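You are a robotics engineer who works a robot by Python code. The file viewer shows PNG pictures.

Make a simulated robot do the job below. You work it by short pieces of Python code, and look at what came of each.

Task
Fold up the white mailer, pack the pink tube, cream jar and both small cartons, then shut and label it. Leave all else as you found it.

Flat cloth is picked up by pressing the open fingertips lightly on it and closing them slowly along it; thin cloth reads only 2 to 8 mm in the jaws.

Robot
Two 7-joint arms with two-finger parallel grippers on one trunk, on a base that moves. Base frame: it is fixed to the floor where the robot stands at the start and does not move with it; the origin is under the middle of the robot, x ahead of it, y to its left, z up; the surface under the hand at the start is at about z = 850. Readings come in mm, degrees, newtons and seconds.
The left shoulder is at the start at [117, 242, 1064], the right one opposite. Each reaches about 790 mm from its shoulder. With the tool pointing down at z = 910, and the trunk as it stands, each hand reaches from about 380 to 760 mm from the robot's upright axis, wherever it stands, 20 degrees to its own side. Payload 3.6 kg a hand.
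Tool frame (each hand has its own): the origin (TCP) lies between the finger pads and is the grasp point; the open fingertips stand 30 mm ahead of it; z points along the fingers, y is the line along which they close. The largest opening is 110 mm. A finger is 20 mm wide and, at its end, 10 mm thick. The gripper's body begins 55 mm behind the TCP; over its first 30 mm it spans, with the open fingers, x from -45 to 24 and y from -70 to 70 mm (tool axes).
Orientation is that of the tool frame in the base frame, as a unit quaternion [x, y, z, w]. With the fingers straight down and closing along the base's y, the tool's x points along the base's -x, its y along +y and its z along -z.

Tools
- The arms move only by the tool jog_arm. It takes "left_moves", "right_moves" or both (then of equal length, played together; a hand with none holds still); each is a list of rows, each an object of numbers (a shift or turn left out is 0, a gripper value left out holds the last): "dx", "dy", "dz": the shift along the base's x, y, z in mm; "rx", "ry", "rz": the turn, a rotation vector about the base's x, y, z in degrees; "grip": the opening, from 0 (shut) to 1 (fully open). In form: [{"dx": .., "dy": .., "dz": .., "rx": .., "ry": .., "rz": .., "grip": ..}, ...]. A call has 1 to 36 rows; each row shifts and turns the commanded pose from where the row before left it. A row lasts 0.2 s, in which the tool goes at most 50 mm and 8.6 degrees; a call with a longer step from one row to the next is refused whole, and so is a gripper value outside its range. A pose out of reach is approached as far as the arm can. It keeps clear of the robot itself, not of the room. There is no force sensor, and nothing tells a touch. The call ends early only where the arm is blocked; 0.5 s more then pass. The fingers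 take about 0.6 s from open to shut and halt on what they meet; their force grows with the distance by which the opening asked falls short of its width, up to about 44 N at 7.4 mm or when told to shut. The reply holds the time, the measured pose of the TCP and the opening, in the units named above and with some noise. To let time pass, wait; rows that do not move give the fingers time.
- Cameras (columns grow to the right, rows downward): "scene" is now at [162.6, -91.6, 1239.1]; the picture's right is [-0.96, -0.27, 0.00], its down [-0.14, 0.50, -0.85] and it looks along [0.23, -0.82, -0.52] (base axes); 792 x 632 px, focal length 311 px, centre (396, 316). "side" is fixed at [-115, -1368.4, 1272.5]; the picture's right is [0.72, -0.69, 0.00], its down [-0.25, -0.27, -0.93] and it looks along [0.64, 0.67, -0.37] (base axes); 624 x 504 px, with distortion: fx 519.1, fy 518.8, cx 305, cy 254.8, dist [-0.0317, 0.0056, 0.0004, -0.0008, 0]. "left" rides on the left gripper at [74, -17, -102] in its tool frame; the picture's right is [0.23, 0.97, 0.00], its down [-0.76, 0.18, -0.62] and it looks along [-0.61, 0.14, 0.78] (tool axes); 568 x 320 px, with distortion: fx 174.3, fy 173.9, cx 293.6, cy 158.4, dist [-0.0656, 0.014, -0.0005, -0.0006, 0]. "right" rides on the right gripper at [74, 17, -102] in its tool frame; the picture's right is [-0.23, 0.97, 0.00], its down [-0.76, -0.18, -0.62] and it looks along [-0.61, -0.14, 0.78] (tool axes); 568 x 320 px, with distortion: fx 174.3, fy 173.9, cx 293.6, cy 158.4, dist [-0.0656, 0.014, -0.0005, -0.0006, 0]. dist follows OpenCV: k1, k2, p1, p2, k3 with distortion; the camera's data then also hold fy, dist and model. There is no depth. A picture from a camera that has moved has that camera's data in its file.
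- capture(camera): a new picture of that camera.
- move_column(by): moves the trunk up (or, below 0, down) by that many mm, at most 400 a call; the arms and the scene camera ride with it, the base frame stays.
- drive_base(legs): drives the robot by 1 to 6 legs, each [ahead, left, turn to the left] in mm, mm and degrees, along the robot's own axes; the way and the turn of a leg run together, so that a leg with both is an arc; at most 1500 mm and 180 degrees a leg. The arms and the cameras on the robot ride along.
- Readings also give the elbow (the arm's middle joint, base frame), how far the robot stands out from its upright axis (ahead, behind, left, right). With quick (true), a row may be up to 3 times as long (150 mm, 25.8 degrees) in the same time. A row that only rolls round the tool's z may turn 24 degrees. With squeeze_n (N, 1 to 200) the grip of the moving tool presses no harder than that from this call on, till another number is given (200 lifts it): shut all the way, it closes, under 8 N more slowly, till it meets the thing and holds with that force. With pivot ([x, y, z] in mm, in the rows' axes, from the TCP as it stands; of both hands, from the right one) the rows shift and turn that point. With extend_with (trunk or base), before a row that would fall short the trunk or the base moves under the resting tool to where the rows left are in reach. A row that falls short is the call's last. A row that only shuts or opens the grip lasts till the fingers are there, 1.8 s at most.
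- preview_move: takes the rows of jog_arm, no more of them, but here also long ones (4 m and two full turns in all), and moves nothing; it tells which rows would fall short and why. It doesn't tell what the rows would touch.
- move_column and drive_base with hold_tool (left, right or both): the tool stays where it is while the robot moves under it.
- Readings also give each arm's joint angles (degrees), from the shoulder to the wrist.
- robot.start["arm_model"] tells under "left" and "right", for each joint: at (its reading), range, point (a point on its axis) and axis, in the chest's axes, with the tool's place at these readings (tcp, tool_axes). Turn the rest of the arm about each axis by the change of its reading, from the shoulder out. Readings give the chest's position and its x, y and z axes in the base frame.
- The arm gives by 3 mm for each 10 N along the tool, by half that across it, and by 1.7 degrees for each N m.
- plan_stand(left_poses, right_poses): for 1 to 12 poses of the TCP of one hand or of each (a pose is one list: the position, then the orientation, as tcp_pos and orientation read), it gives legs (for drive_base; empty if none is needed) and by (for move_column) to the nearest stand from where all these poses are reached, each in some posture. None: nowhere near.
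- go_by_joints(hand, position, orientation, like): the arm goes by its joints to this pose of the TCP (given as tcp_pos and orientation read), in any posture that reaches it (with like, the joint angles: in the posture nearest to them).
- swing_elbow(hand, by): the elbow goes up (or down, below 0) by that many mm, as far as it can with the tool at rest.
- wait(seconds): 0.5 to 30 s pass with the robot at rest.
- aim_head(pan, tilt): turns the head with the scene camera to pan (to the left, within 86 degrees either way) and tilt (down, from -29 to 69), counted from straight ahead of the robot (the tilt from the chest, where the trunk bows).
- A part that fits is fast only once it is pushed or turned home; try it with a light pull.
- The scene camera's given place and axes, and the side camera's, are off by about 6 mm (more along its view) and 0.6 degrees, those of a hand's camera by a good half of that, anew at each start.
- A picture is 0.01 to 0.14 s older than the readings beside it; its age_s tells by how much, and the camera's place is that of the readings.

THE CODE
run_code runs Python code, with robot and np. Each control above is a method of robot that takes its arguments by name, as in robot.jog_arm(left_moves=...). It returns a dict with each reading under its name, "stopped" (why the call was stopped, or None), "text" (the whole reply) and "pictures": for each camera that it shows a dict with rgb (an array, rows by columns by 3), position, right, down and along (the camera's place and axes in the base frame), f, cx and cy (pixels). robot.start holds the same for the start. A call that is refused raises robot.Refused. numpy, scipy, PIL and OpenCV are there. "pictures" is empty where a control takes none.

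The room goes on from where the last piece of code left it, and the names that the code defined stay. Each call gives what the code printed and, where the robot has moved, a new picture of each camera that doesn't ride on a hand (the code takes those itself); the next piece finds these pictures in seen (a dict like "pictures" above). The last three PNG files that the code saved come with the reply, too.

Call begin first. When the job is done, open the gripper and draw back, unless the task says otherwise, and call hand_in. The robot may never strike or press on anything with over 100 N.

Request:
begin()

```text
The code runs in /workdir/runs/start0.
clock: 0.0
left_tcp_pos: [349.2, -14.9, 1075.5]
left_orientation: [0.0, 1.0, 0.0, 0.0]
left_opening: 109.8
left_joint angles: [148.0, 11.3, -91.0, 108.2, 163.5, -102.1, 126.2]
left_elbow: [346.1, 274.1, 1273.5]
right_tcp_pos: [329.1, -465.6, 1046.9]
right_orientation: [-0.001, 1.0, 0.0, 0.0]
right_opening: 110.1
right_joint angles: [42.2, 137.5, -24.9, 119.6, 159.7, -94.2, 32.0]
right_elbow: [42.9, -460.2, 1274.1]
trunk travel left (down, up): [-182.0, 581.0]
robot x, y, heading: [-0.4, -3.2, -0.1]
stands out: [424.0, 270.0, 327.0, 538.0]
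chest position: [97.7, 0.2, 1069.0]
chest axes: [[0.9621, 0.0001, -0.2727], [0.0, 1.0, 0.0002], [0.2727, -0.0002, 0.9621]]
head pan, tilt: [-74.2, 31.2]
at 0 s; pictures: scene, side
```

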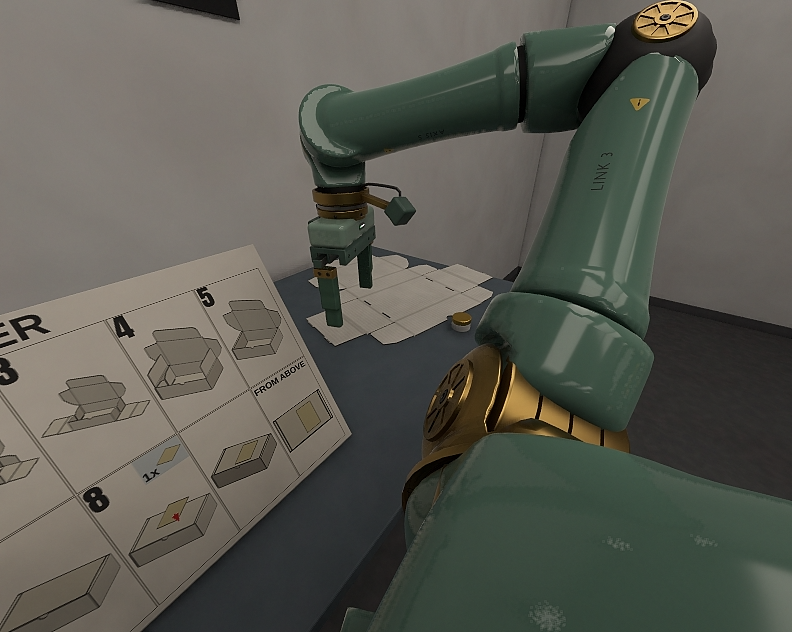

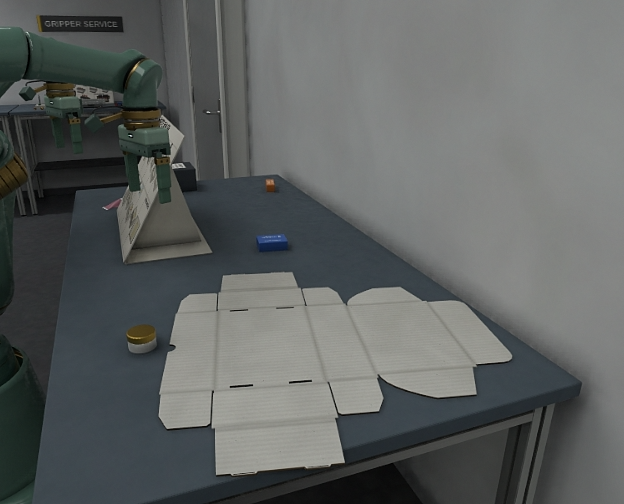

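```python
import json, os
from PIL import Image
print({k:(v if k not in ('pictures','text') else '...') for k,v in robot.start.items()})
for k,p in robot.start['pictures'].items():
    print(k,{a:b for a,b in p.items() if a!='rgb'})
def save(p,name,scale=1):
    im=Image.fromarray(p['rgb'])
    if scale!=1: im=im.resize((int(im.width*scale),int(im.height*scale)),Image.LANCZOS)
    im.save(name)
for c in ('left','right'):
    r=robot.capture(camera=c)
    p=r['pictures'][c]
    print(c,{a:b for a,b in p.items() if a!='rgb'})
    save(p,c+'.png',2)
print(r['text'])
print([m for m in dir(robot) if not m.startswith('_')])
```

```text
{'stopped': None, 'text': '...', 'clock': 0.0, 'left_tcp_pos': [349.2, -14.9, 1075.5], 'left_orientation': [0.0, 1.0, 0.0, 0.0], 'left_opening': 109.8, 'left_joint angles': [148.0, 11.3, -91.0, 108.2, 163.5, -102.1, 126.2], 'left_elbow': [346.1, 274.1, 1273.5], 'right_tcp_pos': [329.1, -465.6, 1046.9], 'right_orientation': [-0.001, 1.0, 0.0, 0.0], 'right_opening': 110.1, 'right_joint angles': [42.2, 137.5, -24.9, 119.6, 159.7, -94.2, 32.0], 'right_elbow': [42.9, -460.2, 1274.1], 'trunk travel left (down, up)': [-182.0, 581.0], 'robot x, y, heading': [-0.4, -3.2, -0.1], 'stands out': [424.0, 270.0, 327.0, 538.0], 'chest position': [97.7, 0.2, 1069.0], 'chest axes': [[0.9621, 0.0001, -0.2727], [0.0, 1.0, 0.0002], [0.2727, -0.0002, 0.9621]], 'head pan, tilt': [-74.2, 31.2], 'pictures': '...', 'arm_model': {'left': {'at': [148.05, 11.32, -91.04, 108.15, 163.51, -102.14, 126.21], 'range': [[-66.0, 170.0], [-23.0, 147.0], [-147.0, 147.0], [2.0, 144.0], [-164.0, 164.0], [-164.0, 164.0], [-172.0, 172.0]], 'point': [[19.4, 173.9, 0.1], [19.4, 241.9, 0.1], [68.0, 260.3, 78.0], [184.7, 274.6, 264.3], [195.7, 179.7, 278.7], [186.2, -14.8, 257.2], [201.2, -14.8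, 204.3]], 'axis': [[-0.0001, -1.0, 0.0002], [-0.8488, 0.0001, 0.5288], [-0.5185, -0.1965, -0.8322], [0.8467, 0.0176, -0.5317], [0.0483, 0.9928, 0.1099], [-0.8091, 0.5111, 0.2901], [-0.2733, 0.0, 0.9619]], 'slides': [False, False, False, False, False, False, False], 'tcp': [238.1, -14.8, 74.4], 'tool_axes': [[-0.9619, -0.0007, -0.2733], [-0.0007, 1.0, -0.0002], [0.2733, 0.0, -0.9619]]}, 'right': {'at': [42.24, 137.54, -24.86, 119.59, 159.7, -94.2, 32.03], 'range': [[-66.0, 170.0], [-23.0, 147.0], [-147.0, 147.0], [2.0, 144.0], [-164.0, 164.0], [-164.0, 164.0], [-172.0, 172.0]], 'point': [[19.4, -173.5, 0.2], [19.4, -241.5, 0.2], [-27.1, -304.7, 51.3], [-110.3, -461.1, 182.2], [-18.8, -476.8, 209.1], [176.1, -464.4, 224.5], [191.0, -464.4, 171.6]], 'axis': [[-0.0001, -1.0, 0.0002], [-0.74, -0.0001, -0.6726], [-0.4963, -0.6749, 0.5461], [-0.1009, 0.6696, 0.7359], [0.9949, 0.0635, 0.0786], [0.5778, -0.7343, -0.3562], [0.2723, -0.0001, -0.9622]], 'slides': [False, False, False, False, False, False, False], 'tcp': [227.8, -464.4, 41.7], 'tool_axes': [[-0.9622, 0.0004, -0.2723], [0.0004, 1.0, 0.0], [0.2723, -0.0001, -0.9622]]}}}
scene {'position': array([ 162.6,  -91.6, 1239.1]), 'right': array([-9.624e-01, -2.718e-01,  4.000e-04]), 'down': array([-0.1414,  0.4993, -0.8548]), 'along': array([ 0.2321, -0.8227, -0.5189]), 'f': 310.9, 'cx': 396.0, 'cy': 316.0, 'age_s': 0.029}
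right {'position': array([ 254.5, -448.1, 1146.7]), 'right': array([ 0.2266,  0.974 , -0.0012]), 'down': array([ 0.7627, -0.1767,  0.6221]), 'along': array([ 0.6057, -0.1419, -0.783 ]), 'f': 174.3, 'cx': 293.6, 'cy': 158.4, 'fy': 173.9, 'dist': array([-0.0656,  0.014 , -0.0005, -0.0006,  0.    ]), 'model': 'radial', 'age_s': 0.048}
left {'position': array([ 274.2,  -33.4, 1176.9]), 'right': array([-2.264e-01,  9.740e-01, -1.000e-04]), 'down': array([0.7618, 0.1772, 0.623 ]), 'along': array([ 0.607 ,  0.1409, -0.7821]), 'f': 174.3, 'cx': 293.6, 'cy': 158.4, 'fy': 173.9, 'dist': array([-0.0656,  0.014 , -0.0005, -0.0006,  0.    ]), 'model': 'radial', 'age_s': 0.029}
side {'position': array([ -115. , -1368.4,  1272.5]), 'right': array([ 0.7242, -0.6896,  0.    ]), 'down': array([-0.253 , -0.2657, -0.9303]), 'along': array([ 0.6415,  0.6737, -0.3668]), 'f': 519.1, 'cx': 305.0, 'cy': 254.8, 'fy': 518.8, 'dist': array([-0.0317,  0.0056,  0.0004, -0.0008,  0.    ]), 'model': 'radial', 'age_s': 0.04}
left {'position': array([ 274.2,  -33.4, 1176.9]), 'right': array([-2.264e-01,  9.740e-01, -1.000e-04]), 'down': array([0.7618, 0.1772, 0.623 ]), 'along': array([ 0.607 ,  0.1409, -0.7821]), 'f': 174.3, 'cx': 293.6, 'cy': 158.4, 'fy': 173.9, 'dist': array([-0.0656,  0.014 , -0.0005, -0.0006,  0.    ]), 'model': 'radial', 'age_s': 0.029}
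right {'position': array([ 254.5, -448.1, 1146.7]), 'right': array([ 0.2266,  0.974 , -0.0012]), 'down': array([ 0.7627, -0.1767,  0.6221]), 'along': array([ 0.6057, -0.1419, -0.783 ]), 'f': 174.3, 'cx': 293.6, 'cy': 158.4, 'fy': 173.9, 'dist': array([-0.0656,  0.014 , -0.0005, -0.0006,  0.    ]), 'model': 'radial', 'age_s': 0.048}
taken
['Refused', 'start']
at 0 s; pictures: left.png, right.png
```

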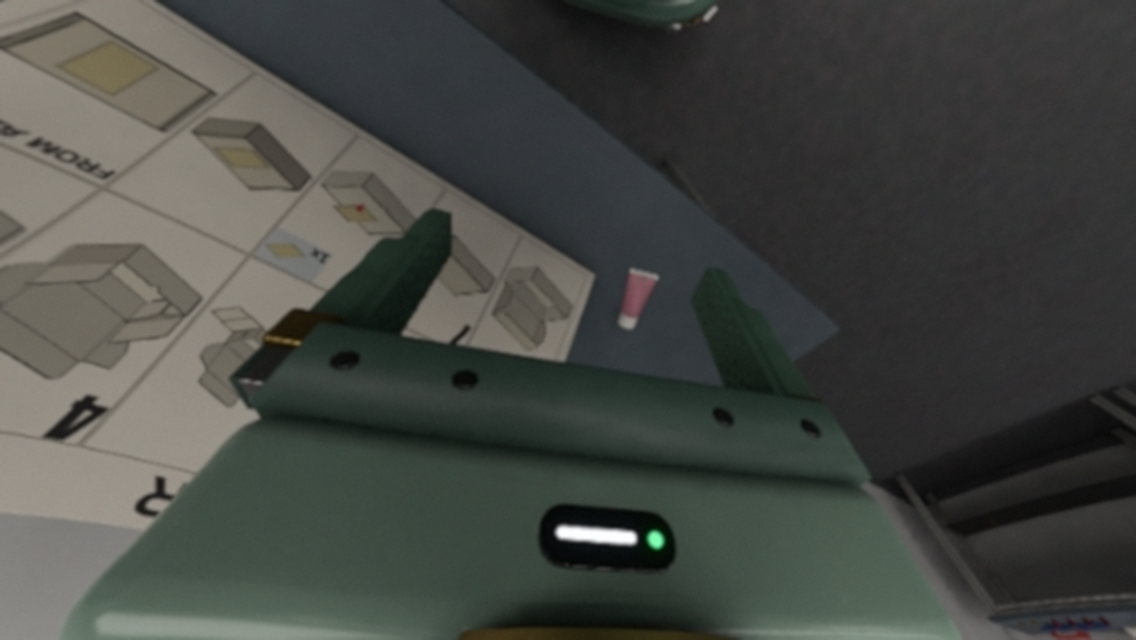

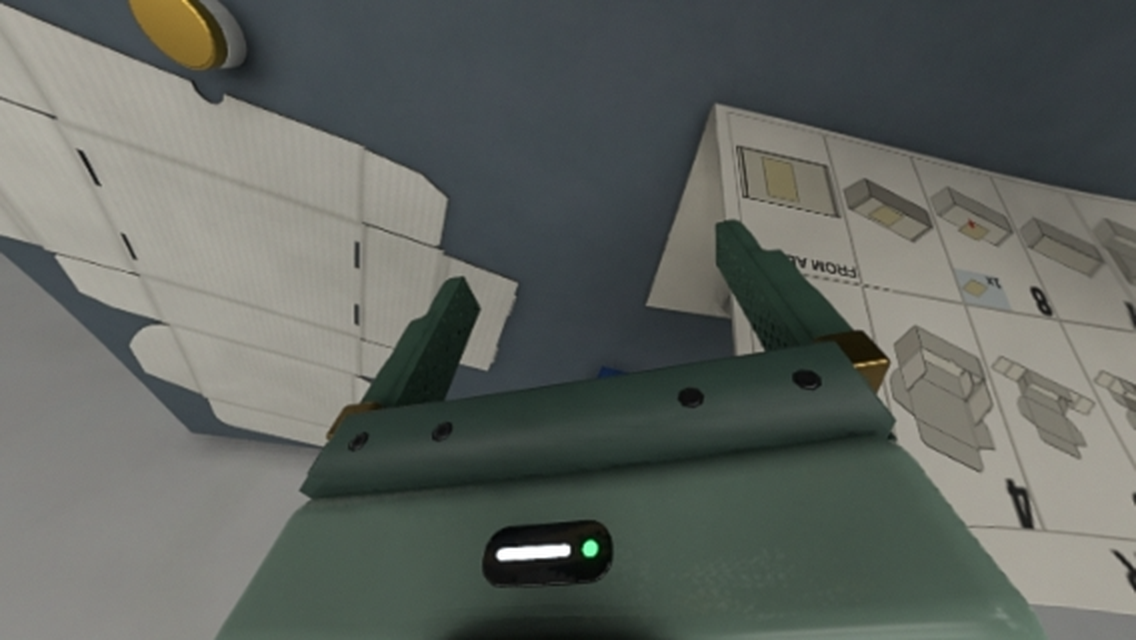

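```python
import cv2
from scipy.spatial.transform import Rotation as R
def ray(p,u,v):
    K=np.array([[p['f'],0,p['cx']],[0,p.get('fy',p['f']),p['cy']],[0,0,1]])
    d=p.get('dist',None)
    if d is not None:
        xy=cv2.undistortPointsIter(np.array([[[u,v]]],float),K,np.array(d,float),None,None,(cv2.TERM_CRITERIA_COUNT|cv2.TERM_CRITERIA_EPS,50,1e-9))[0,0]
    else: xy=np.array([(u-p['cx'])/p['f'],(v-p['cy'])/p['f']])
    d=np.array(p['right'])*xy[0]+np.array(p['down'])*xy[1]+np.array(p['along'])
    return np.array(p['position'],float),d/np.linalg.norm(d)
def hit(p,u,v,z=850):
    o,d=ray(p,u,v); return o+d*(z-o[2])/d[2]
def proj(p,P):
    P=np.atleast_2d(np.array(P,float))-p['position']
    c=np.stack([P@p['right'],P@p['down'],P@p['along']],1)
    K=np.array([[p['f'],0,p['cx']],[0,p.get('fy',p['f']),p['cy']],[0,0,1]])
    d=p.get('dist',np.zeros(5))
    uv,_=cv2.projectPoints(c,np.zeros(3),np.zeros(3),K,np.array(d,float))
    return uv[:,0]
def tri(obs):
    A=np.zeros((3,3));b=np.zeros(3)
    for p,u,v in obs:
        o,d=ray(p,u,v);M=np.eye(3)-np.outer(d,d);A+=M;b+=M@o
    X=np.linalg.solve(A,b)
    return X,[float(np.linalg.norm(np.cross(X-ray(p,u,v)[0],ray(p,u,v)[1]))) for p,u,v in obs]
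def cap(c): return robot.capture(camera=c)['pictures'][c]
def crop(p,name,box,scale=3):
    im=Image.fromarray(p['rgb']).crop(box); im.resize((int(im.width*scale),int(im.height*scale)),Image.LANCZOS).save(name)
S0=robot.start['pictures']
side0=S0['side']; scene0=S0['scene']
r=robot.aim_head(pan=-25,tilt=25)
print(r['text'])
p=cap('scene'); save(p,'a.png',1.6)
for n,(u,v) in dict(tFL=(36,504),tBR=(581,386),tFar1=(75,190),tFar2=(279,176),jar=(142,345),blue=(272,246),orange=(270,189),tube=(110,206),m1=(216,474),m2=(344,462),m3=(222,275),m4=(293,272)).items():
    print(n,hit(side0,u,v).round())
```

```text
clock: 1.6
left_tcp_pos: [349.2, -14.9, 1075.5]
left_orientation: [0.0, 1.0, 0.0, 0.0]
left_opening: 109.8
left_joint angles: [148.0, 11.3, -91.0, 108.2, 163.5, -102.1, 126.2]
left_elbow: [346.1, 274.1, 1273.5]
right_tcp_pos: [329.1, -465.6, 1046.9]
right_orientation: [-0.001, 1.0, 0.0, 0.0]
right_opening: 110.1
right_joint angles: [42.2, 137.5, -24.9, 119.6, 159.7, -94.2, 32.0]
right_elbow: [42.9, -460.2, 1274.1]
trunk travel left (down, up): [-182.0, 581.0]
robot x, y, heading: [-0.4, -3.2, -0.1]
stands out: [424.0, 270.0, 327.0, 538.0]
chest position: [97.7, 0.2, 1069.0]
chest axes: [[0.9621, 0.0, -0.2727], [0.0, 1.0, 0.0002], [0.2727, -0.0002, 0.9621]]
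head pan, tilt: [-24.9, 24.9]
tFL [ -44. -901.  850.]
tBR [  560. -1204.   850.]
tFar1 [478. 347. 850.]
tFar2 [1092.   35.  850.]
jar [ 180. -694.  850.]
blue [ 607. -499.  850.]
orange [946. -88. 850.]
tube [479.  84. 850.]
m1 [ 112. -992.  850.]
m2 [  225. -1074.   850.]
m3 [ 426. -557.  850.]
m4 [ 540. -645.  850.]
at 2 s; pictures: scene, side, a.png
```

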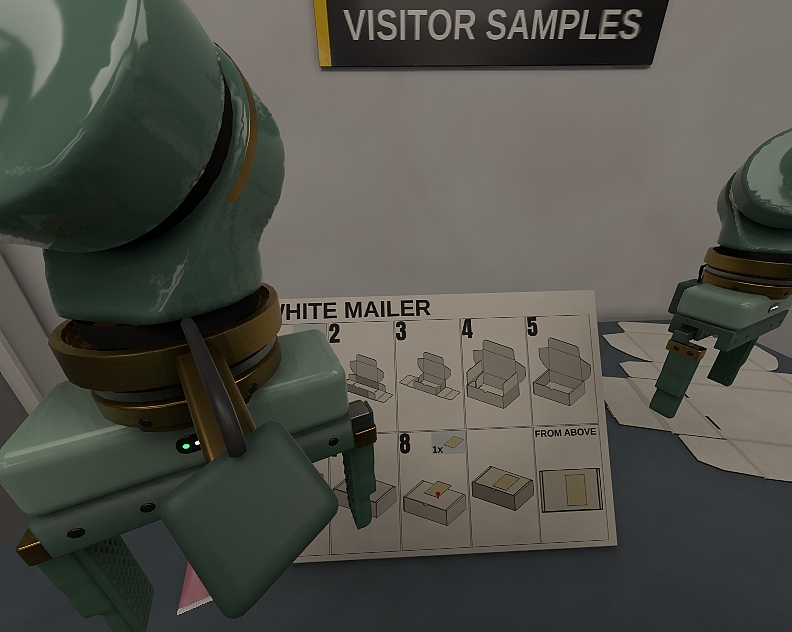

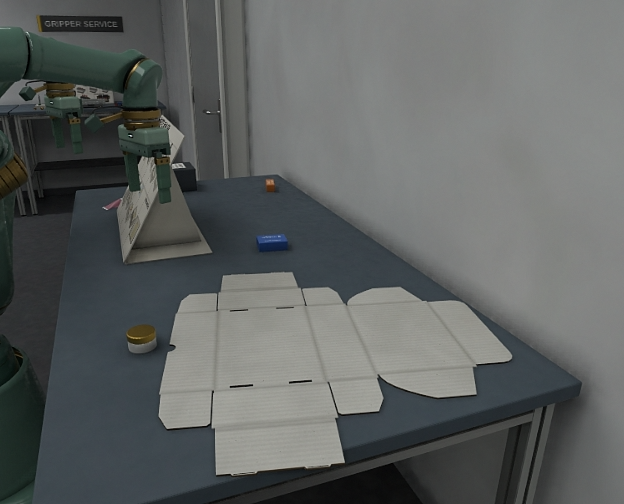

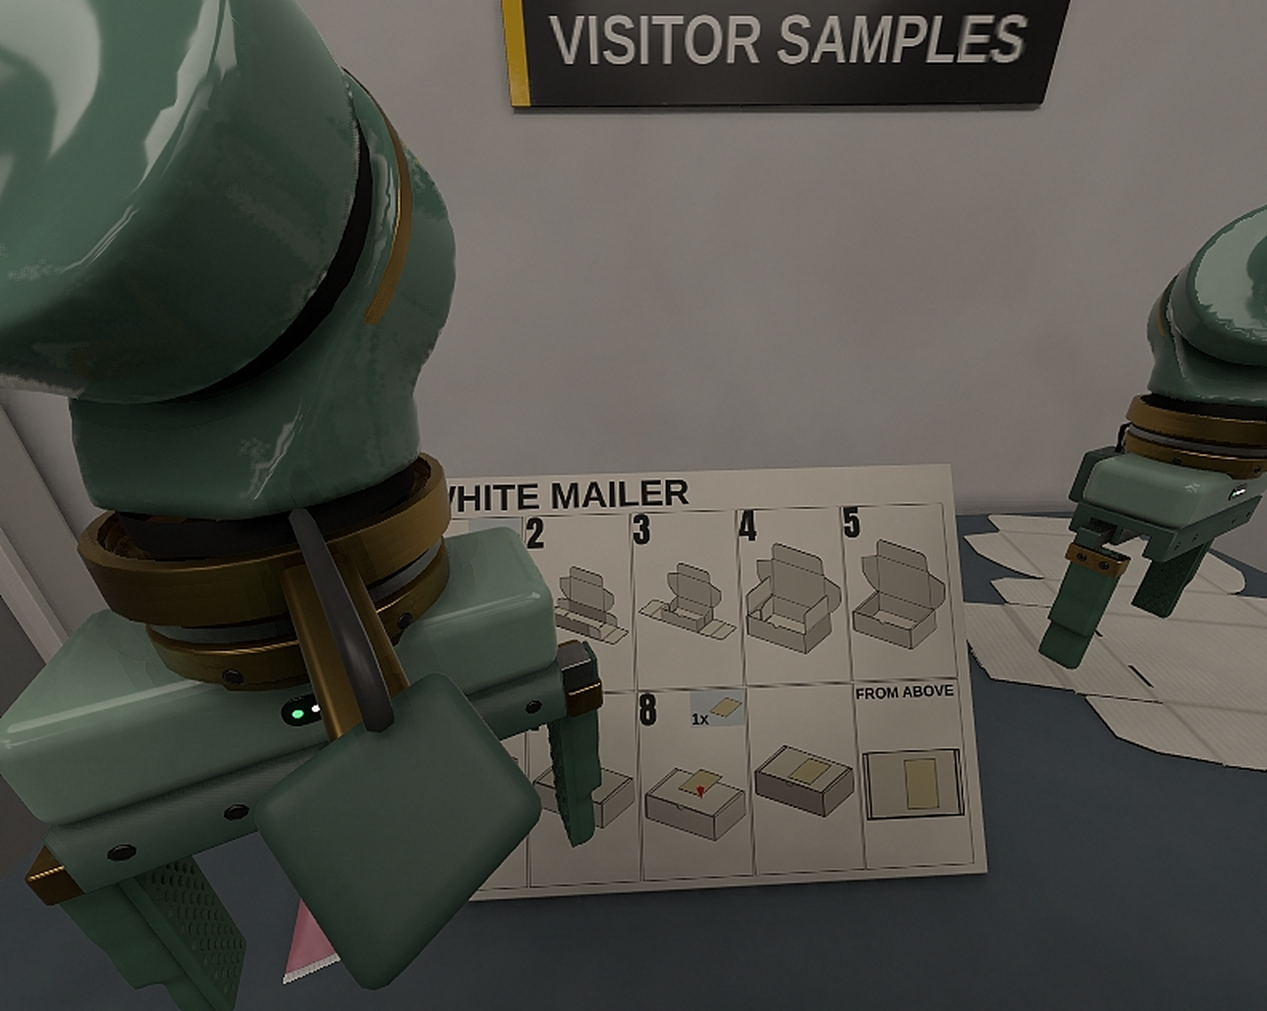

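```python
ST=dict(robot.start)
LOG=[]
def upd(r):
    for k,v in r.items():
        if k not in('pictures',): ST[k]=v
    if r.get('stopped'): print('STOPPED:',r['stopped'])
    return r
def pos(h): return np.array(ST[h+'_tcp_pos'],float)
def rot(h): return R.from_quat(ST[h+'_orientation'])
def status():
    for h in('left','right'):
        M=rot(h).as_matrix()
        print(h,pos(h),'z',M[:,2].round(2),'y',M[:,1].round(2),'open',ST[h+'_opening'],'J',np.round(ST[h+'_joint angles']),'elb',ST[h+'_elbow'])
    print('base',ST['robot x, y, heading'],'chest',ST['chest position'],'trunk',ST['trunk travel left (down, up)'],'t',ST['clock'])
def mkrows(p0,r0,wps,step=40,ang=8):
    # wps: list of (pos,rot)
    rows=[]
    for p1,r1 in wps:
        p1=np.array(p1,float); dv=(r1*r0.inv()).as_rotvec(degrees=True); dp=p1-p0
        n=max(1,int(np.ceil(max(np.linalg.norm(dp)/step,np.linalg.norm(dv)/ang))))
        for i in range(n):
            rows.append(dict(dx=dp[0]/n,dy=dp[1]/n,dz=dp[2]/n,rx=dv[0]/n,ry=dv[1]/n,rz=dv[2]/n))
        p0,r0=p1,r1
    return rows
def jog(h,rows,**kw):
    r=None
    for i in range(0,len(rows),36):
        r=upd(robot.jog_arm(**{h+'_moves':[{k:float(v) for k,v in x.items()} for x in rows[i:i+36]]},**kw))
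        if r.get('stopped'): break
    return r
def move(h,p=None,r=None,step=40,ang=8,grip=None,**kw):
    p=pos(h) if p is None else p; r=rot(h) if r is None else r
    rows=mkrows(pos(h),rot(h),[(p,r)],step,ang)
    if grip is not None: rows[0]['grip']=grip
    return jog(h,rows,**kw)
r=move('left',[330,330,1100]); print(r['text'])
upd(robot.aim_head(pan=-20,tilt=28))
p=cap('scene'); board=p; crop(p,'a.png',(200,230,680,560),3)
```

```text
clock: 2.4
left_tcp_pos: [346.5, 31.1, 1076.9]
left_orientation: [0.0, 1.0, -0.004, 0.002]
left_opening: 109.8
left_joint angles: [143.9, 20.4, -86.4, 115.7, 163.7, -107.8, 130.6]
left_elbow: [352.2, 321.6, 1253.8]
left hand out of reach, approached as far as the arm can: row 2 (row 2: joint 5 at its end (1 is at the shoulder); short by 29.0 mm and 0.0 degrees)
right_tcp_pos: [329.0, -466.0, 1046.7]
right_orientation: [-0.001, 1.0, 0.0, 0.0]
right_opening: 110.1
right_joint angles: [42.1, 137.4, -24.8, 119.6, 159.6, -94.1, 32.1]
right_elbow: [43.4, -463.4, 1273.7]
left joints allow a turn about the tool's z of: [310.0, -40.0]
trunk travel left (down, up): [-182.0, 581.0]
robot x, y, heading: [-0.4, -3.3, -0.1]
stands out: [426.0, 270.0, 378.0, 538.0]
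chest position: [97.3, -0.2, 1069.5]
chest axes: [[0.9623, -0.0001, -0.272], [0.0002, 1.0, 0.0004], [0.272, -0.0005, 0.9623]]
head pan, tilt: [-24.9, 24.9]
at 3 s; pictures: scene, side, a.png
```

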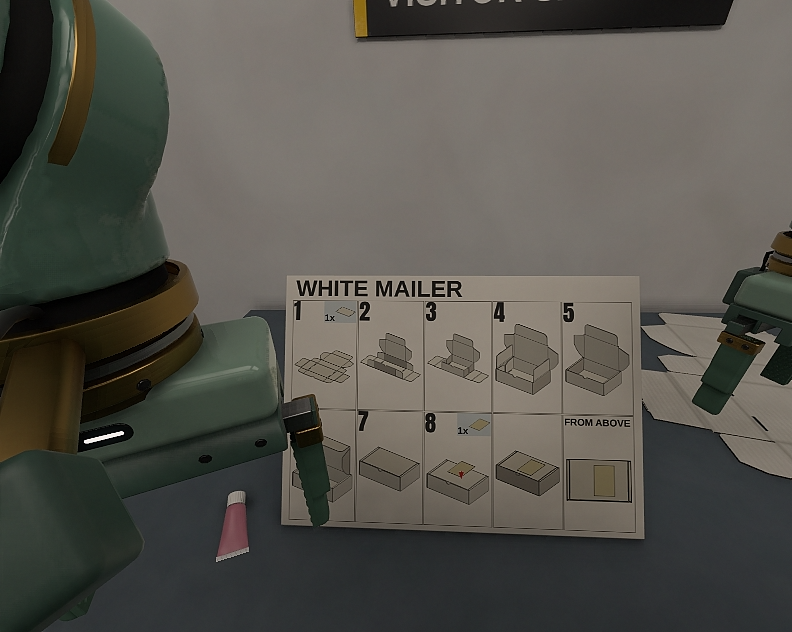

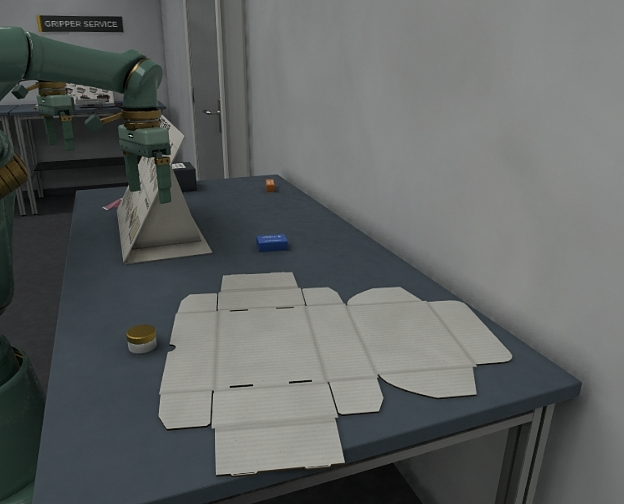

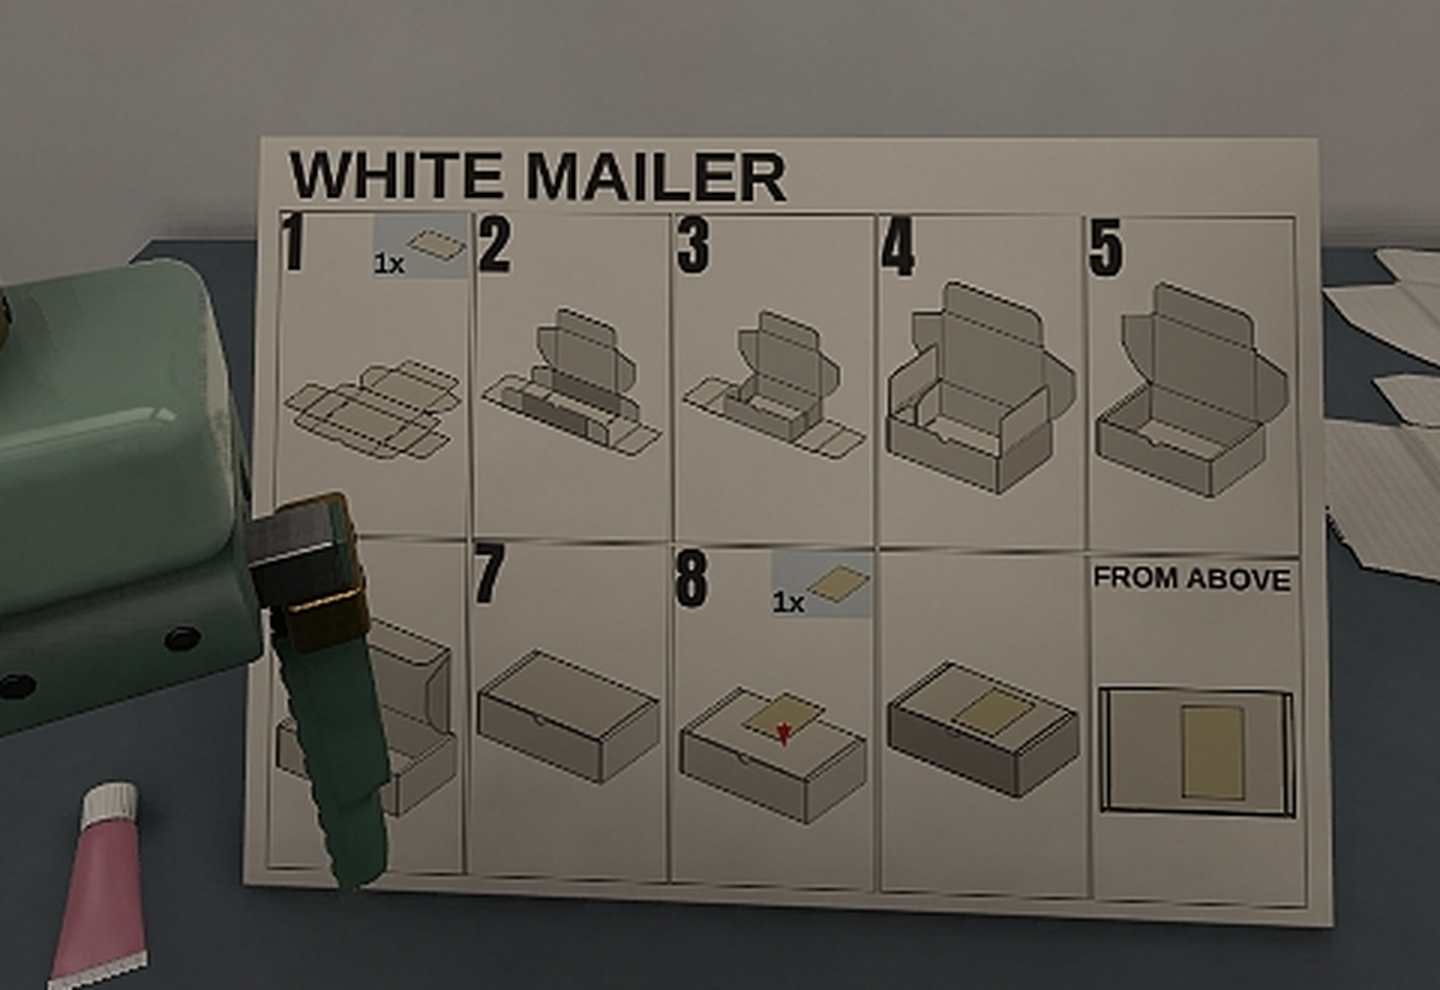

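```python
AM=robot.start['arm_model']
from scipy.optimize import least_squares
def chestT():
    return np.array(ST['chest position'],float),np.array(ST['chest axes'],float).T
def fk_c(h,q):
    m=AM[h]; Rm=np.eye(3); t=np.zeros(3); pts=[];axs=[]
    for i in range(7):
        a=np.array(m['axis'][i]);a=a/np.linalg.norm(a);p=np.array(m['point'][i])
        pts.append(Rm@p+t);axs.append(Rm@a)
        th=np.radians(q[i]-m['at'][i]);K=np.array([[0,-a[2],a[1]],[a[2],0,-a[0]],[-a[1],a[0],0]])
        Ri=np.eye(3)+np.sin(th)*K+(1-np.cos(th))*K@K
        t=t+Rm@(p-Ri@p);Rm=Rm@Ri
    return Rm@np.array(m['tcp'])+t,Rm@np.array(m['tool_axes']).T,np.array(pts),np.array(axs)
def fk(h,q,ch=None):
    c,C=chestT() if ch is None else ch
    p,M,pts,axs=fk_c(h,q)
    return C@p+c,C@M,pts@C.T+c,axs@C.T
for h in('left','right'):
    p,M,pts,axs=fk(h,ST[h+'_joint angles']);print(p.round(1),pos(h),M.round(2),pts.round())
    p,M,pts,axs=fk_c(h,[0]*7);print('zero',p.round(1),M.round(2),pts.round(),axs.round(2))
```

```text
[ 345.6   33.  1077.3] [ 346.8   31.6 1076.8] [[-1.   -0.    0.  ]
 [-0.    1.   -0.01]
 [-0.   -0.01 -1.  ]] [[ 116.  174. 1064.]
 [ 116.  242. 1064.]
 [ 185.  275. 1118.]
 [ 353.  324. 1252.]
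 [ 366.  229. 1270.]
 [ 345.   35. 1267.]
 [ 345.   34. 1212.]]
zero [  19.8  241.7 -790. ] [[-1. -0.  0.]
 [-0.  1. -0.]
 [-0. -0. -1.]] [[  19.  174.    0.]
 [  19.  242.    0.]
 [  19.  242.  -94.]
 [  49.  242. -312.]
 [  20.  242. -404.]
 [  20.  242. -600.]
 [  20.  242. -655.]] [[-0.   -1.    0.  ]
 [ 1.   -0.    0.  ]
 [-0.    0.    1.  ]
 [-0.   -1.    0.  ]
 [-0.    0.    1.  ]
 [-0.   -0.87  0.5 ]
 [-0.    0.    1.  ]]
[ 328.6 -464.1 1047. ] [ 329.4 -465.5 1046.7] [[-1.  0. -0.]
 [ 0.  1. -0.]
 [ 0. -0. -1.]] [[ 116. -173. 1064.]
 [ 116. -241. 1064.]
 [  86. -305. 1126.]
 [  42. -461. 1275.]
 [ 137. -477. 1276.]
 [ 329. -464. 1237.]
 [ 329. -464. 1182.]]
zero [  19.7 -241.7 -789.8] [[-1.  0.  0.]
 [ 0.  1. -0.]
 [-0. -0. -1.]] [[  19. -174.    0.]
 [  19. -241.    0.]
 [  19. -242.  -93.]
 [  49. -242. -312.]
 [  20. -242. -404.]
 [  20. -242. -600.]
 [  20. -242. -655.]] [[-0.   -1.    0.  ]
 [-1.    0.   -0.  ]
 [ 0.   -0.   -1.  ]
 [-0.   -1.    0.  ]
 [ 0.   -0.   -1.  ]
 [ 0.   -0.87 -0.5 ]
 [ 0.   -0.   -1.  ]]
at 3 s; pictures: none, as the robot has not moved
```

```python
r=upd(robot.move_column(by=250)); print(r['text'])
upd(robot.aim_head(pan=-20,tilt=35))
pA=cap('scene'); save(pA,'a.png',1.6)
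upd(robot.aim_head(pan=-65,tilt=40))
pB=cap('scene'); save(pB,'b.png',1.6)
pR=cap('right'); save(pR,'c.png',2)
```

```text
clock: 7.1
left_tcp_pos: [346.1, 32.6, 1328.6]
left_orientation: [-0.002, 1.0, -0.004, 0.001]
left_opening: 109.8
left_joint angles: [137.4, 18.1, -102.1, 102.4, 163.3, -102.4, 110.0]
left_elbow: [266.1, 314.4, 1523.2]
right_tcp_pos: [329.5, -465.3, 1295.0]
right_orientation: [0.0, 1.0, 0.0, -0.001]
right_opening: 110.1
right_joint angles: [10.0, 134.3, -10.8, 107.2, 159.9, -92.4, 32.7]
right_elbow: [44.0, -468.5, 1531.1]
trunk travel left (down, up): [-432.0, 331.0]
robot x, y, heading: [-0.4, -3.2, -0.1]
stands out: [401.0, 270.0, 371.0, 542.0]
chest position: [21.1, 0.7, 1315.5]
chest axes: [[0.9984, 0.0, -0.0571], [0.0, 1.0, 0.0001], [0.0571, -0.0001, 0.9984]]
head pan, tilt: [-20.0, 27.9]
at 10 s; pictures: scene, side, a.png, b.png, c.png
```

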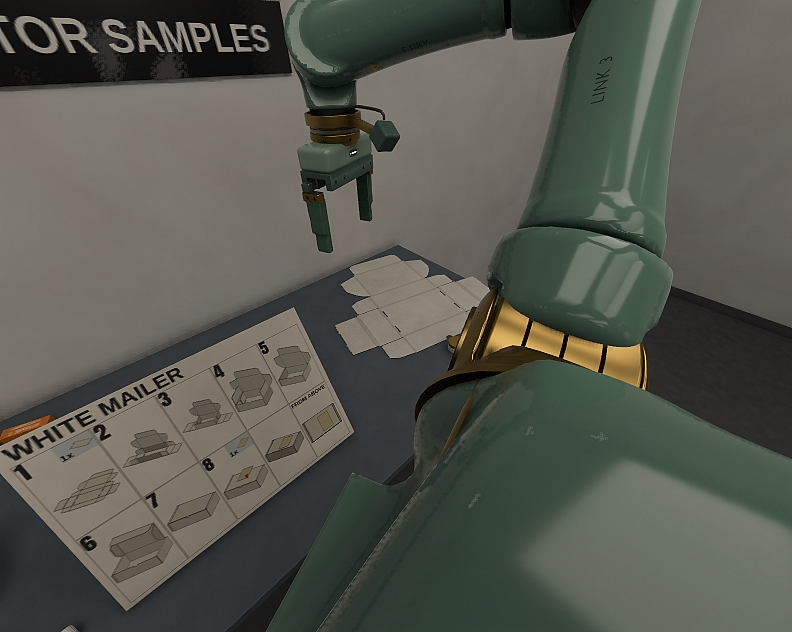

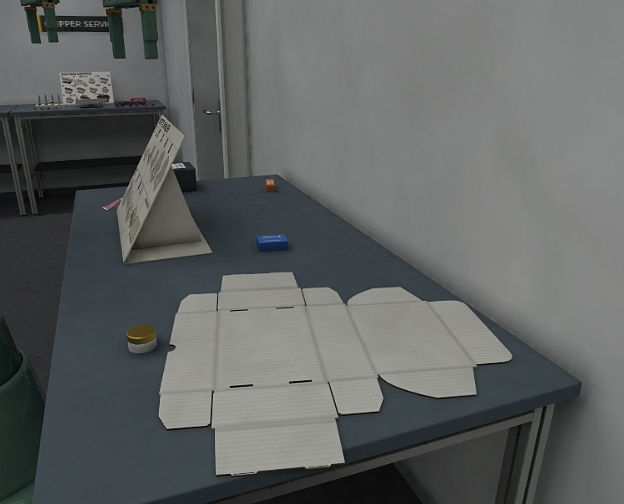

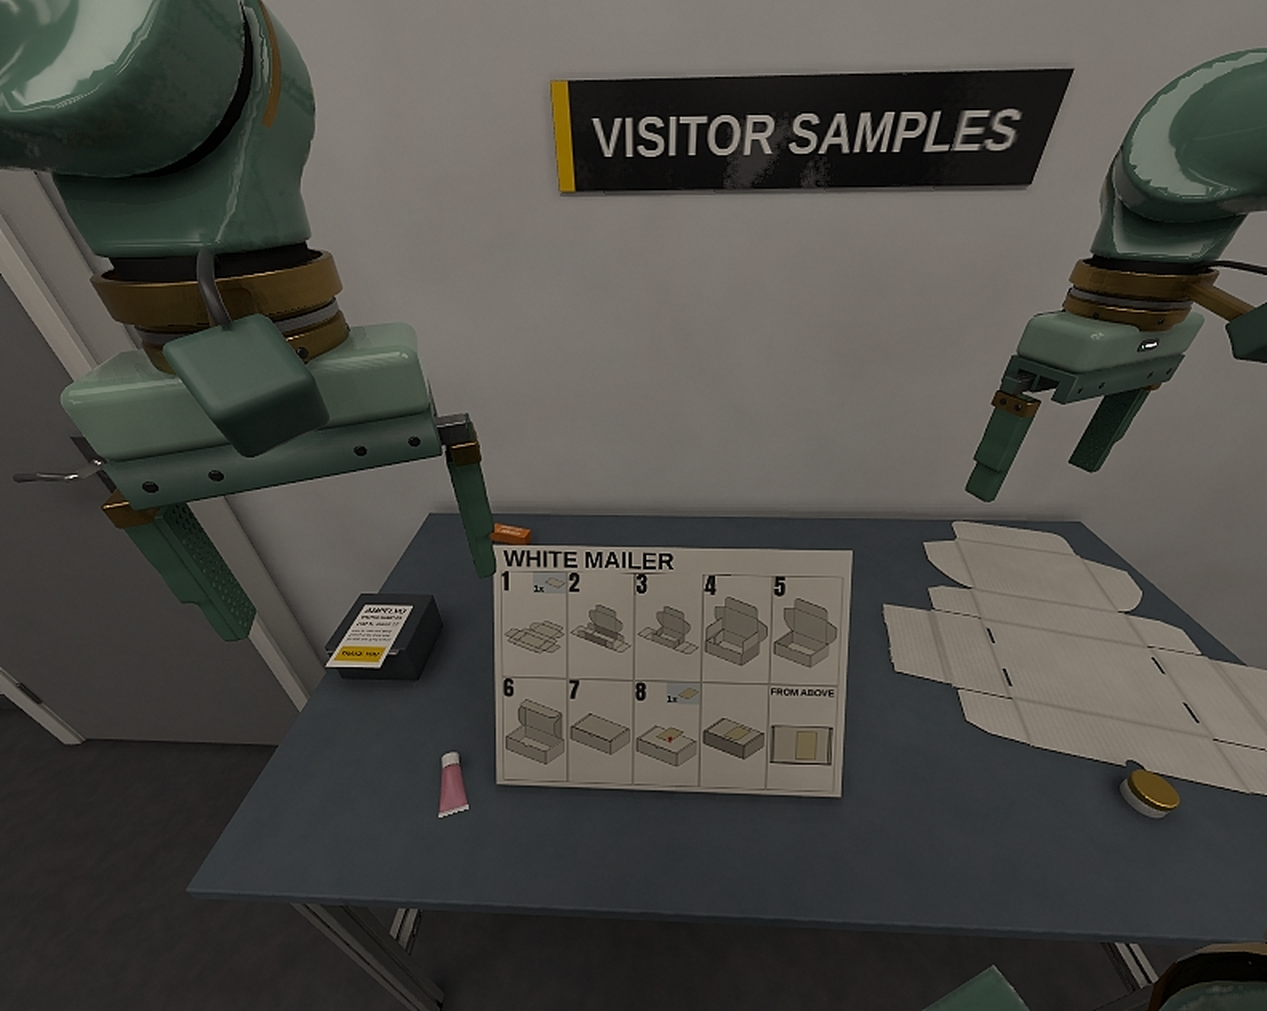

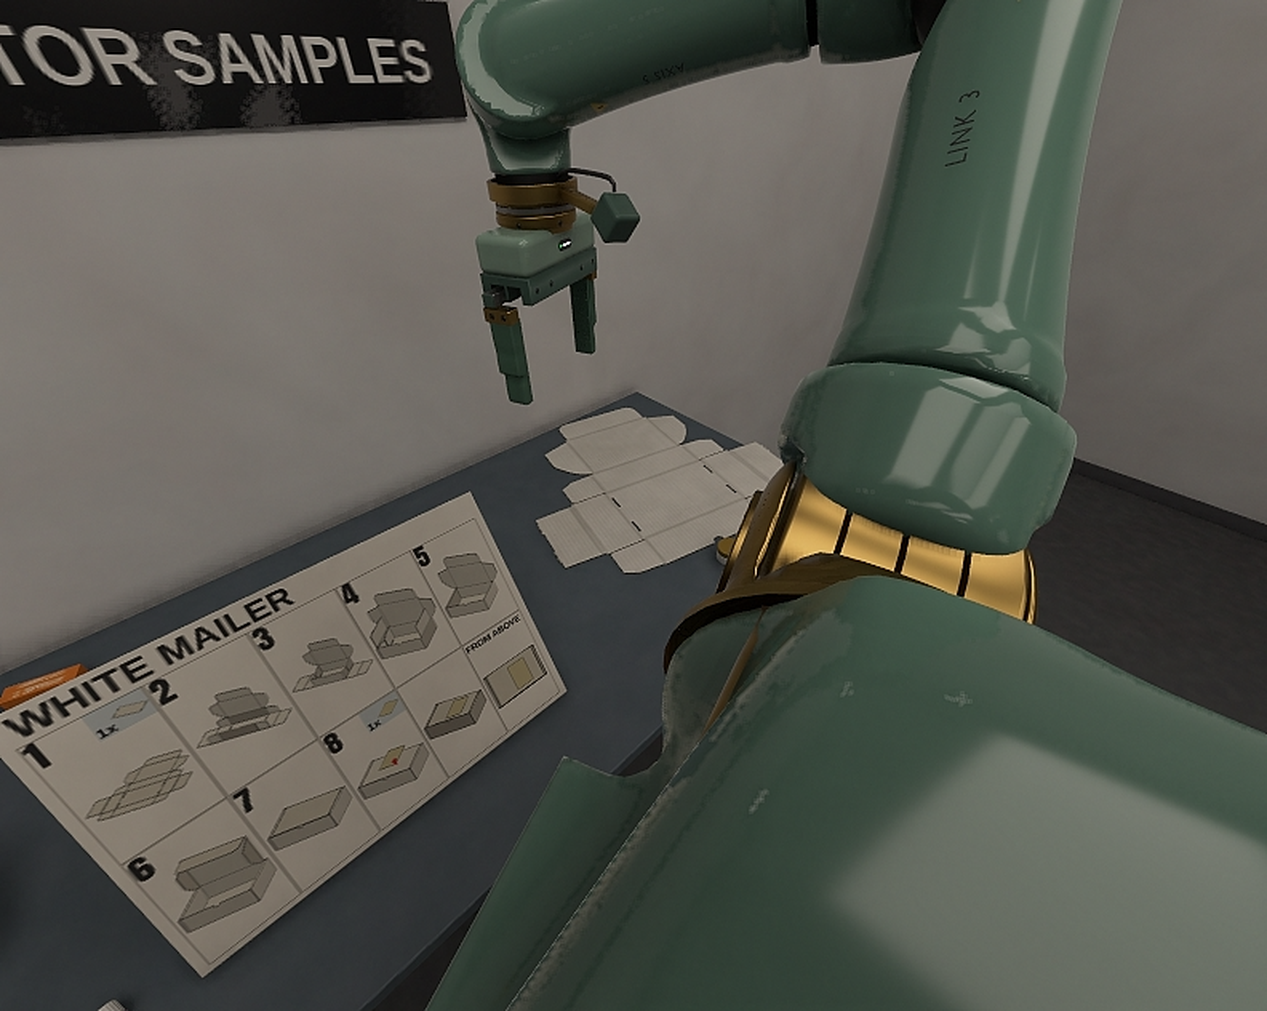

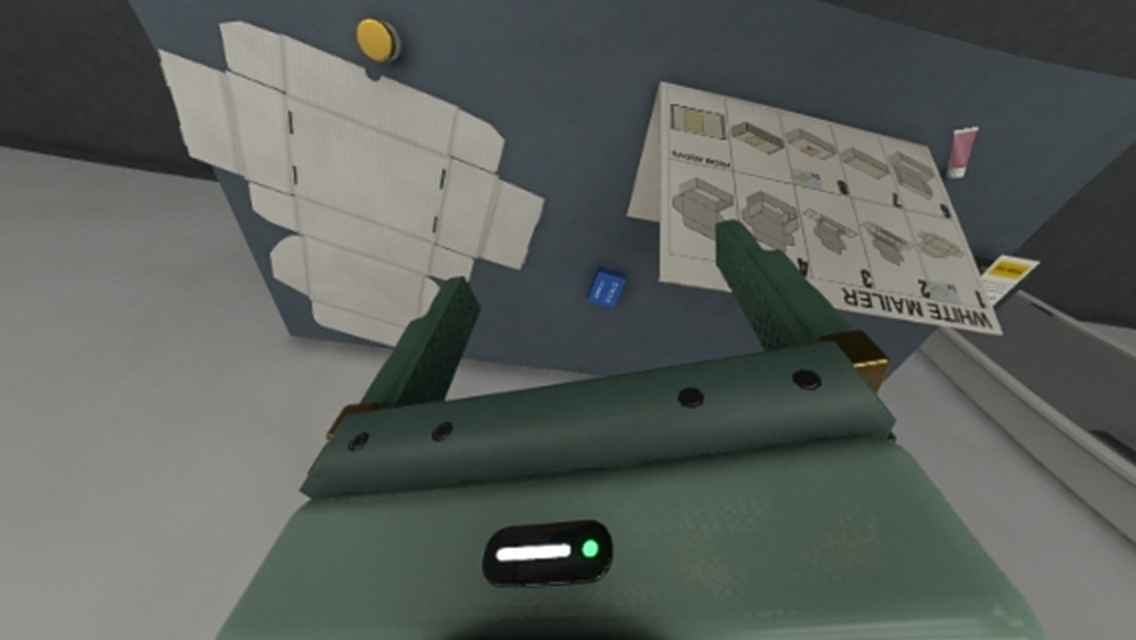

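```python
for n,(u,v) in dict(FL=(188,890),BL=(430,513),BR=(1081,521),F2=(1267,938),tube=(453,790),jar=(1150,800),bdL=(496,785),bdR=(841,797)).items():
    print(n,hit(pA,u/1.6,v/1.6).round())
print(tri([(pA,188/1.6,890/1.6),(side0,75,190)]))
print(tri([(pA,1081/1.6,521/1.6),(side0,581,386),(pB,636/1.6,391/1.6),(pR,291/2,336/2)]))
print(tri([(pA,884/1.6,604/1.6),(side0,293,272),(pB,536/1.6,520/1.6),(pR,523/2,269/2)]))
upd(robot.aim_head(pan=-86,tilt=60))
save(cap('scene'),'a.png',1)
upd(robot.aim_head(pan=70,tilt=50))
save(cap('scene'),'b.png',1)
upd(robot.aim_head(pan=0,tilt=69))
save(cap('scene'),'c.png',1)
```

```text
FL [473. 344. 850.]
BL [1106.   84.  850.]
BR [  599. -1223.   850.]
F2 [  58. -679.  850.]
tube [483.  73. 850.]
jar [ 182. -717.  850.]
bdL [471.  23. 850.]
bdR [ 313. -369.  850.]
(array([474.79926729, 343.48668491, 850.24899355]), [2.015127353196018, 2.015127353195947])
(array([  586.87492969, -1201.4948192 ,   847.34017829]), [13.479223972821071, 11.97807227615916, 3.338710440472104, 2.892928028249922])
(array([ 543.16672564, -641.42672871,  850.70429648]), [6.851880238807348, 2.5707152382147087, 2.9637411185642764, 4.815079901772861])
at 16 s; pictures: scene, side, a.png, b.png, c.png
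```

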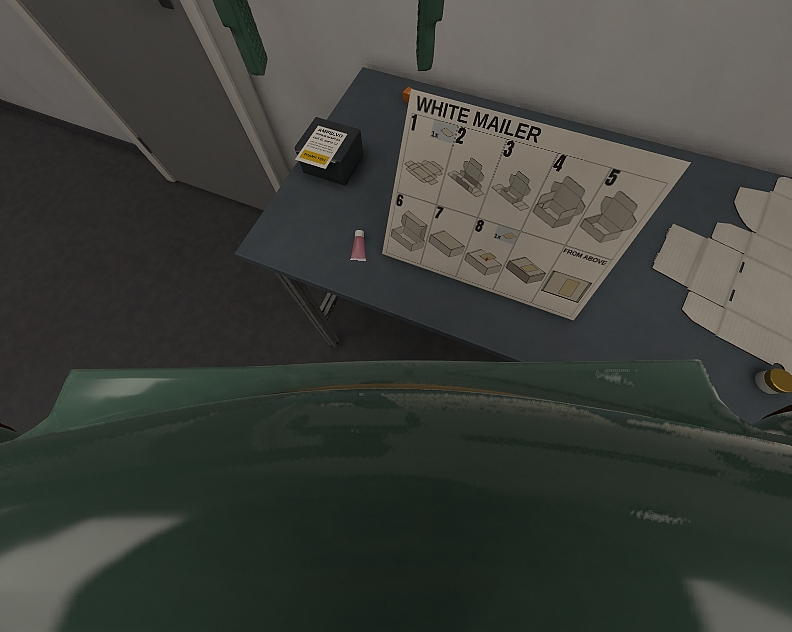

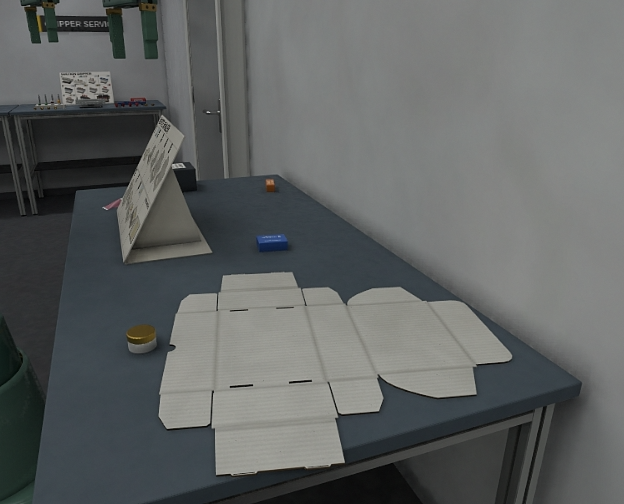

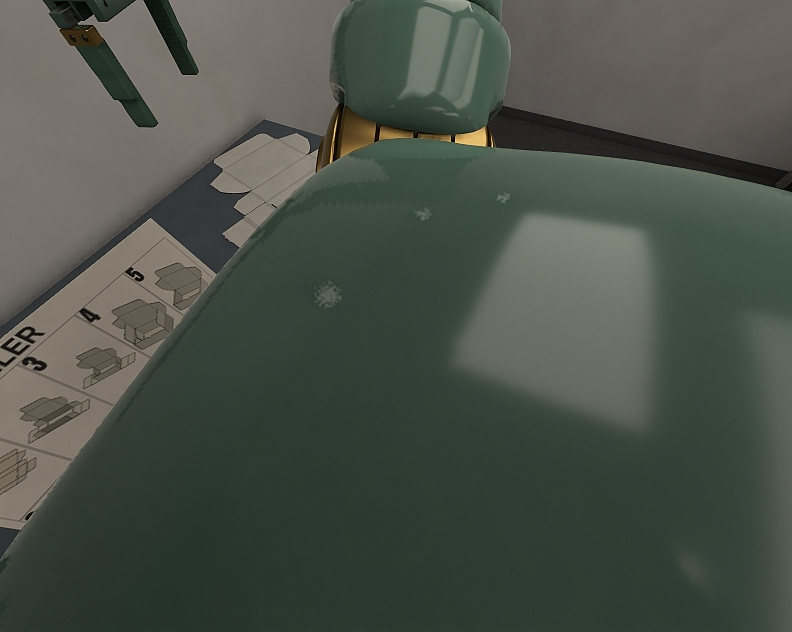

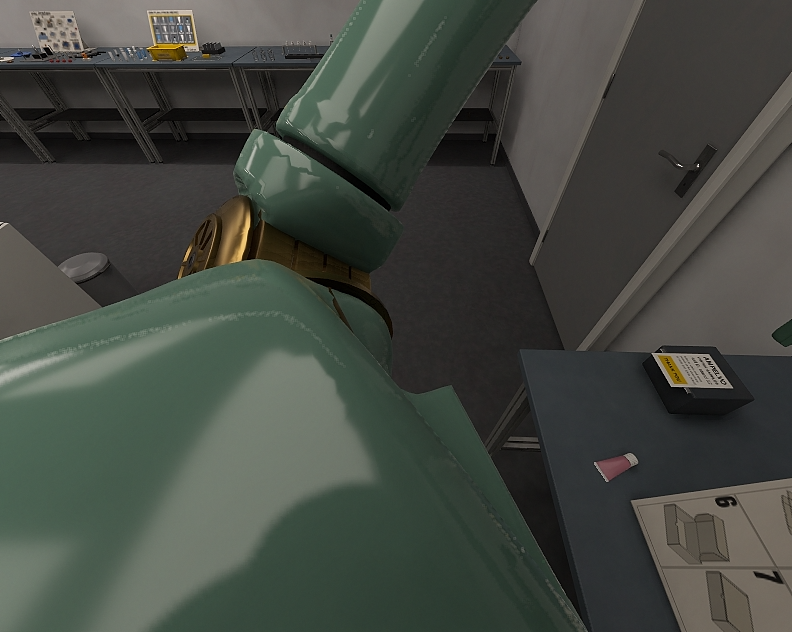

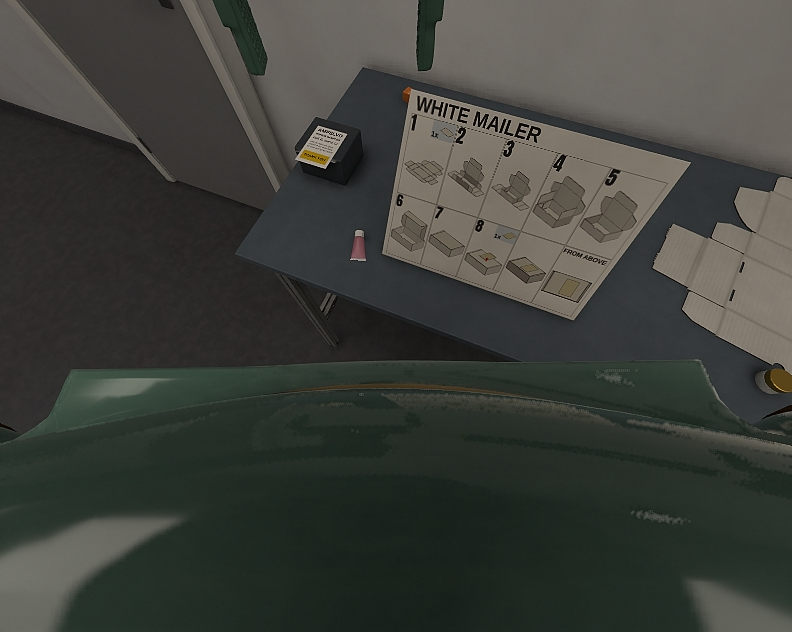

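```python
RNG={h:np.array(AM[h]['range']) for h in AM}
def ik1(h,p,M,q0,ch=None,iters=60,center=0.3):
    q=np.array(q0,float); lo,hi=RNG[h].T; mid=(lo+hi)/2; half=(hi-lo)/2
    for it in range(iters):
        pp,MM,pts,axs=fk(h,q,ch)
        e=np.r_[(p-pp)/200,R.from_matrix(M@MM.T).as_rotvec()]
        J=np.r_[(np.cross(axs,pp-pts)/200).T,axs.T]
        Jp=J.T@np.linalg.inv(J@J.T+1e-3*np.eye(6))
        dq=Jp@e
        x=(q-mid)/half
        if it<iters-12: dq+=(np.eye(7)-np.linalg.pinv(J)@J)@(-center*x**5)
        m=np.abs(dq).max()
        if m>0.4: dq*=0.4/m
        q=np.clip(q+np.degrees(dq),lo,hi)
    pp,MM,pts,axs=fk(h,q,ch)
    return q,np.linalg.norm(p-pp),np.degrees(R.from_matrix(M@MM.T).magnitude()),np.min(np.minimum(q-lo,hi-q)),pts[3]
def iks(h,p,r,n=20,ch=None):
    rs=np.random.RandomState(0);out=[]
    for i in range(n):
        q0=rs.uniform(*(RNG[h].T*0.8))
        q,ep,er,mg,el=ik1(h,np.array(p,float),r.as_matrix(),q0,ch)
        if ep<2 and er<1 and not any(np.abs(q-o[0]).max()<25 for o in out): out.append((q,mg,el))
    return sorted(out,key=lambda o:-o[1])
DOWN=R.from_quat([0,1,0,0])
def Rz(a): return R.from_euler('z',a,degrees=True)
for h,s in(('left',1),('right',-1)):
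  for yaw in(0,-90*s,90*s,180):
    print(h,yaw)
    for q,mg,el in iks(h,[500,s*120,930],Rz(yaw)*DOWN,14): print('  ',q.round(),round(mg),el.round())
```

```text
left 0
   [  46.   12.  -46.   74.   79. -122.   81.] 35 [ 265.  287. 1100.]
   [  84.   19. -113.   74. -112.   73. -143.] 29 [ 338.  319. 1255.]
   [ 34. -16.  -1.  74. 117. 133. 136.] 7 [ 217.  156. 1071.]
left -90
   [  79.   21. -104.   74. -121.   80.  124.] 43 [ 331.  326. 1232.]
   [  47.   13.  -48.   74.   80. -121.   -9.] 36 [ 267.  292. 1104.]
   [ 34. -11.  -9.  74. 125. 135.  51.] 12 [ 222.  180. 1067.]
left 90
   [  80.   20. -107.   74. -119.   78.  -55.] 40 [ 333.  325. 1239.]
   [  35.   -6.  -15.   74.  132.  135. -124.] 17 [ 227.  201. 1067.]
   [  34.  -18.    2.   74.   32. -132.  142.] 5 [ 215.  146. 1073.]
   [  59.   20.  -71.   74.   91. -105.  172.] 0 [ 296.  323. 1152.]
left 180
   [ 64.  21. -80.  74.  94. -99. -97.] 44 [ 306.  328. 1173.]
   [  80.   20. -106.   74. -119.   79.   35.] 41 [ 333.  325. 1238.]
   [ 34. -11.  -9.  74. 125. 135. -39.] 12 [ 222.  180. 1067.]
right 0
   [  46.   12.  -46.   74.   79. -122.   81.] 35 [ 264. -286. 1100.]
   [  84.   19. -113.   74. -112.   73. -143.] 29 [ 338. -319. 1255.]
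   [ 34. -16.  -1.  74. 117. 134. 136.] 7 [ 217. -155. 1071.]
right 90
   [  79.   21. -104.   74. -121.   80.  124.] 43 [ 330. -326. 1232.]
   [  47.   13.  -48.   74.   80. -121.   -9.] 36 [ 267. -291. 1104.]
   [ 34. -11.  -8.  74. 124. 135.  51.] 12 [ 221. -178. 1067.]
right -90
   [  80.   21. -107.   74. -119.   78.  -55.] 40 [ 333. -324. 1239.]
   [  35.   -6.  -15.   74.  132.  135. -124.] 17 [ 227. -201. 1066.]
   [  34.  -18.    2.   74.   31. -132.  142.] 5 [ 215. -145. 1073.]
   [  59.   20.  -71.   74.   91. -104.  172.] 0 [ 296. -323. 1154.]
right 180
   [ 64.  21. -80.  74.  94. -98. -98.] 44 [ 306. -328. 1173.]
   [  80.   21. -106.   74. -119.   79.   35.] 41 [ 332. -325. 1238.]
   [ 34. -11.  -9.  74. 125. 135. -39.] 12 [ 222. -179. 1067.]
at 16 s; pictures: none, as the robot has not moved
```

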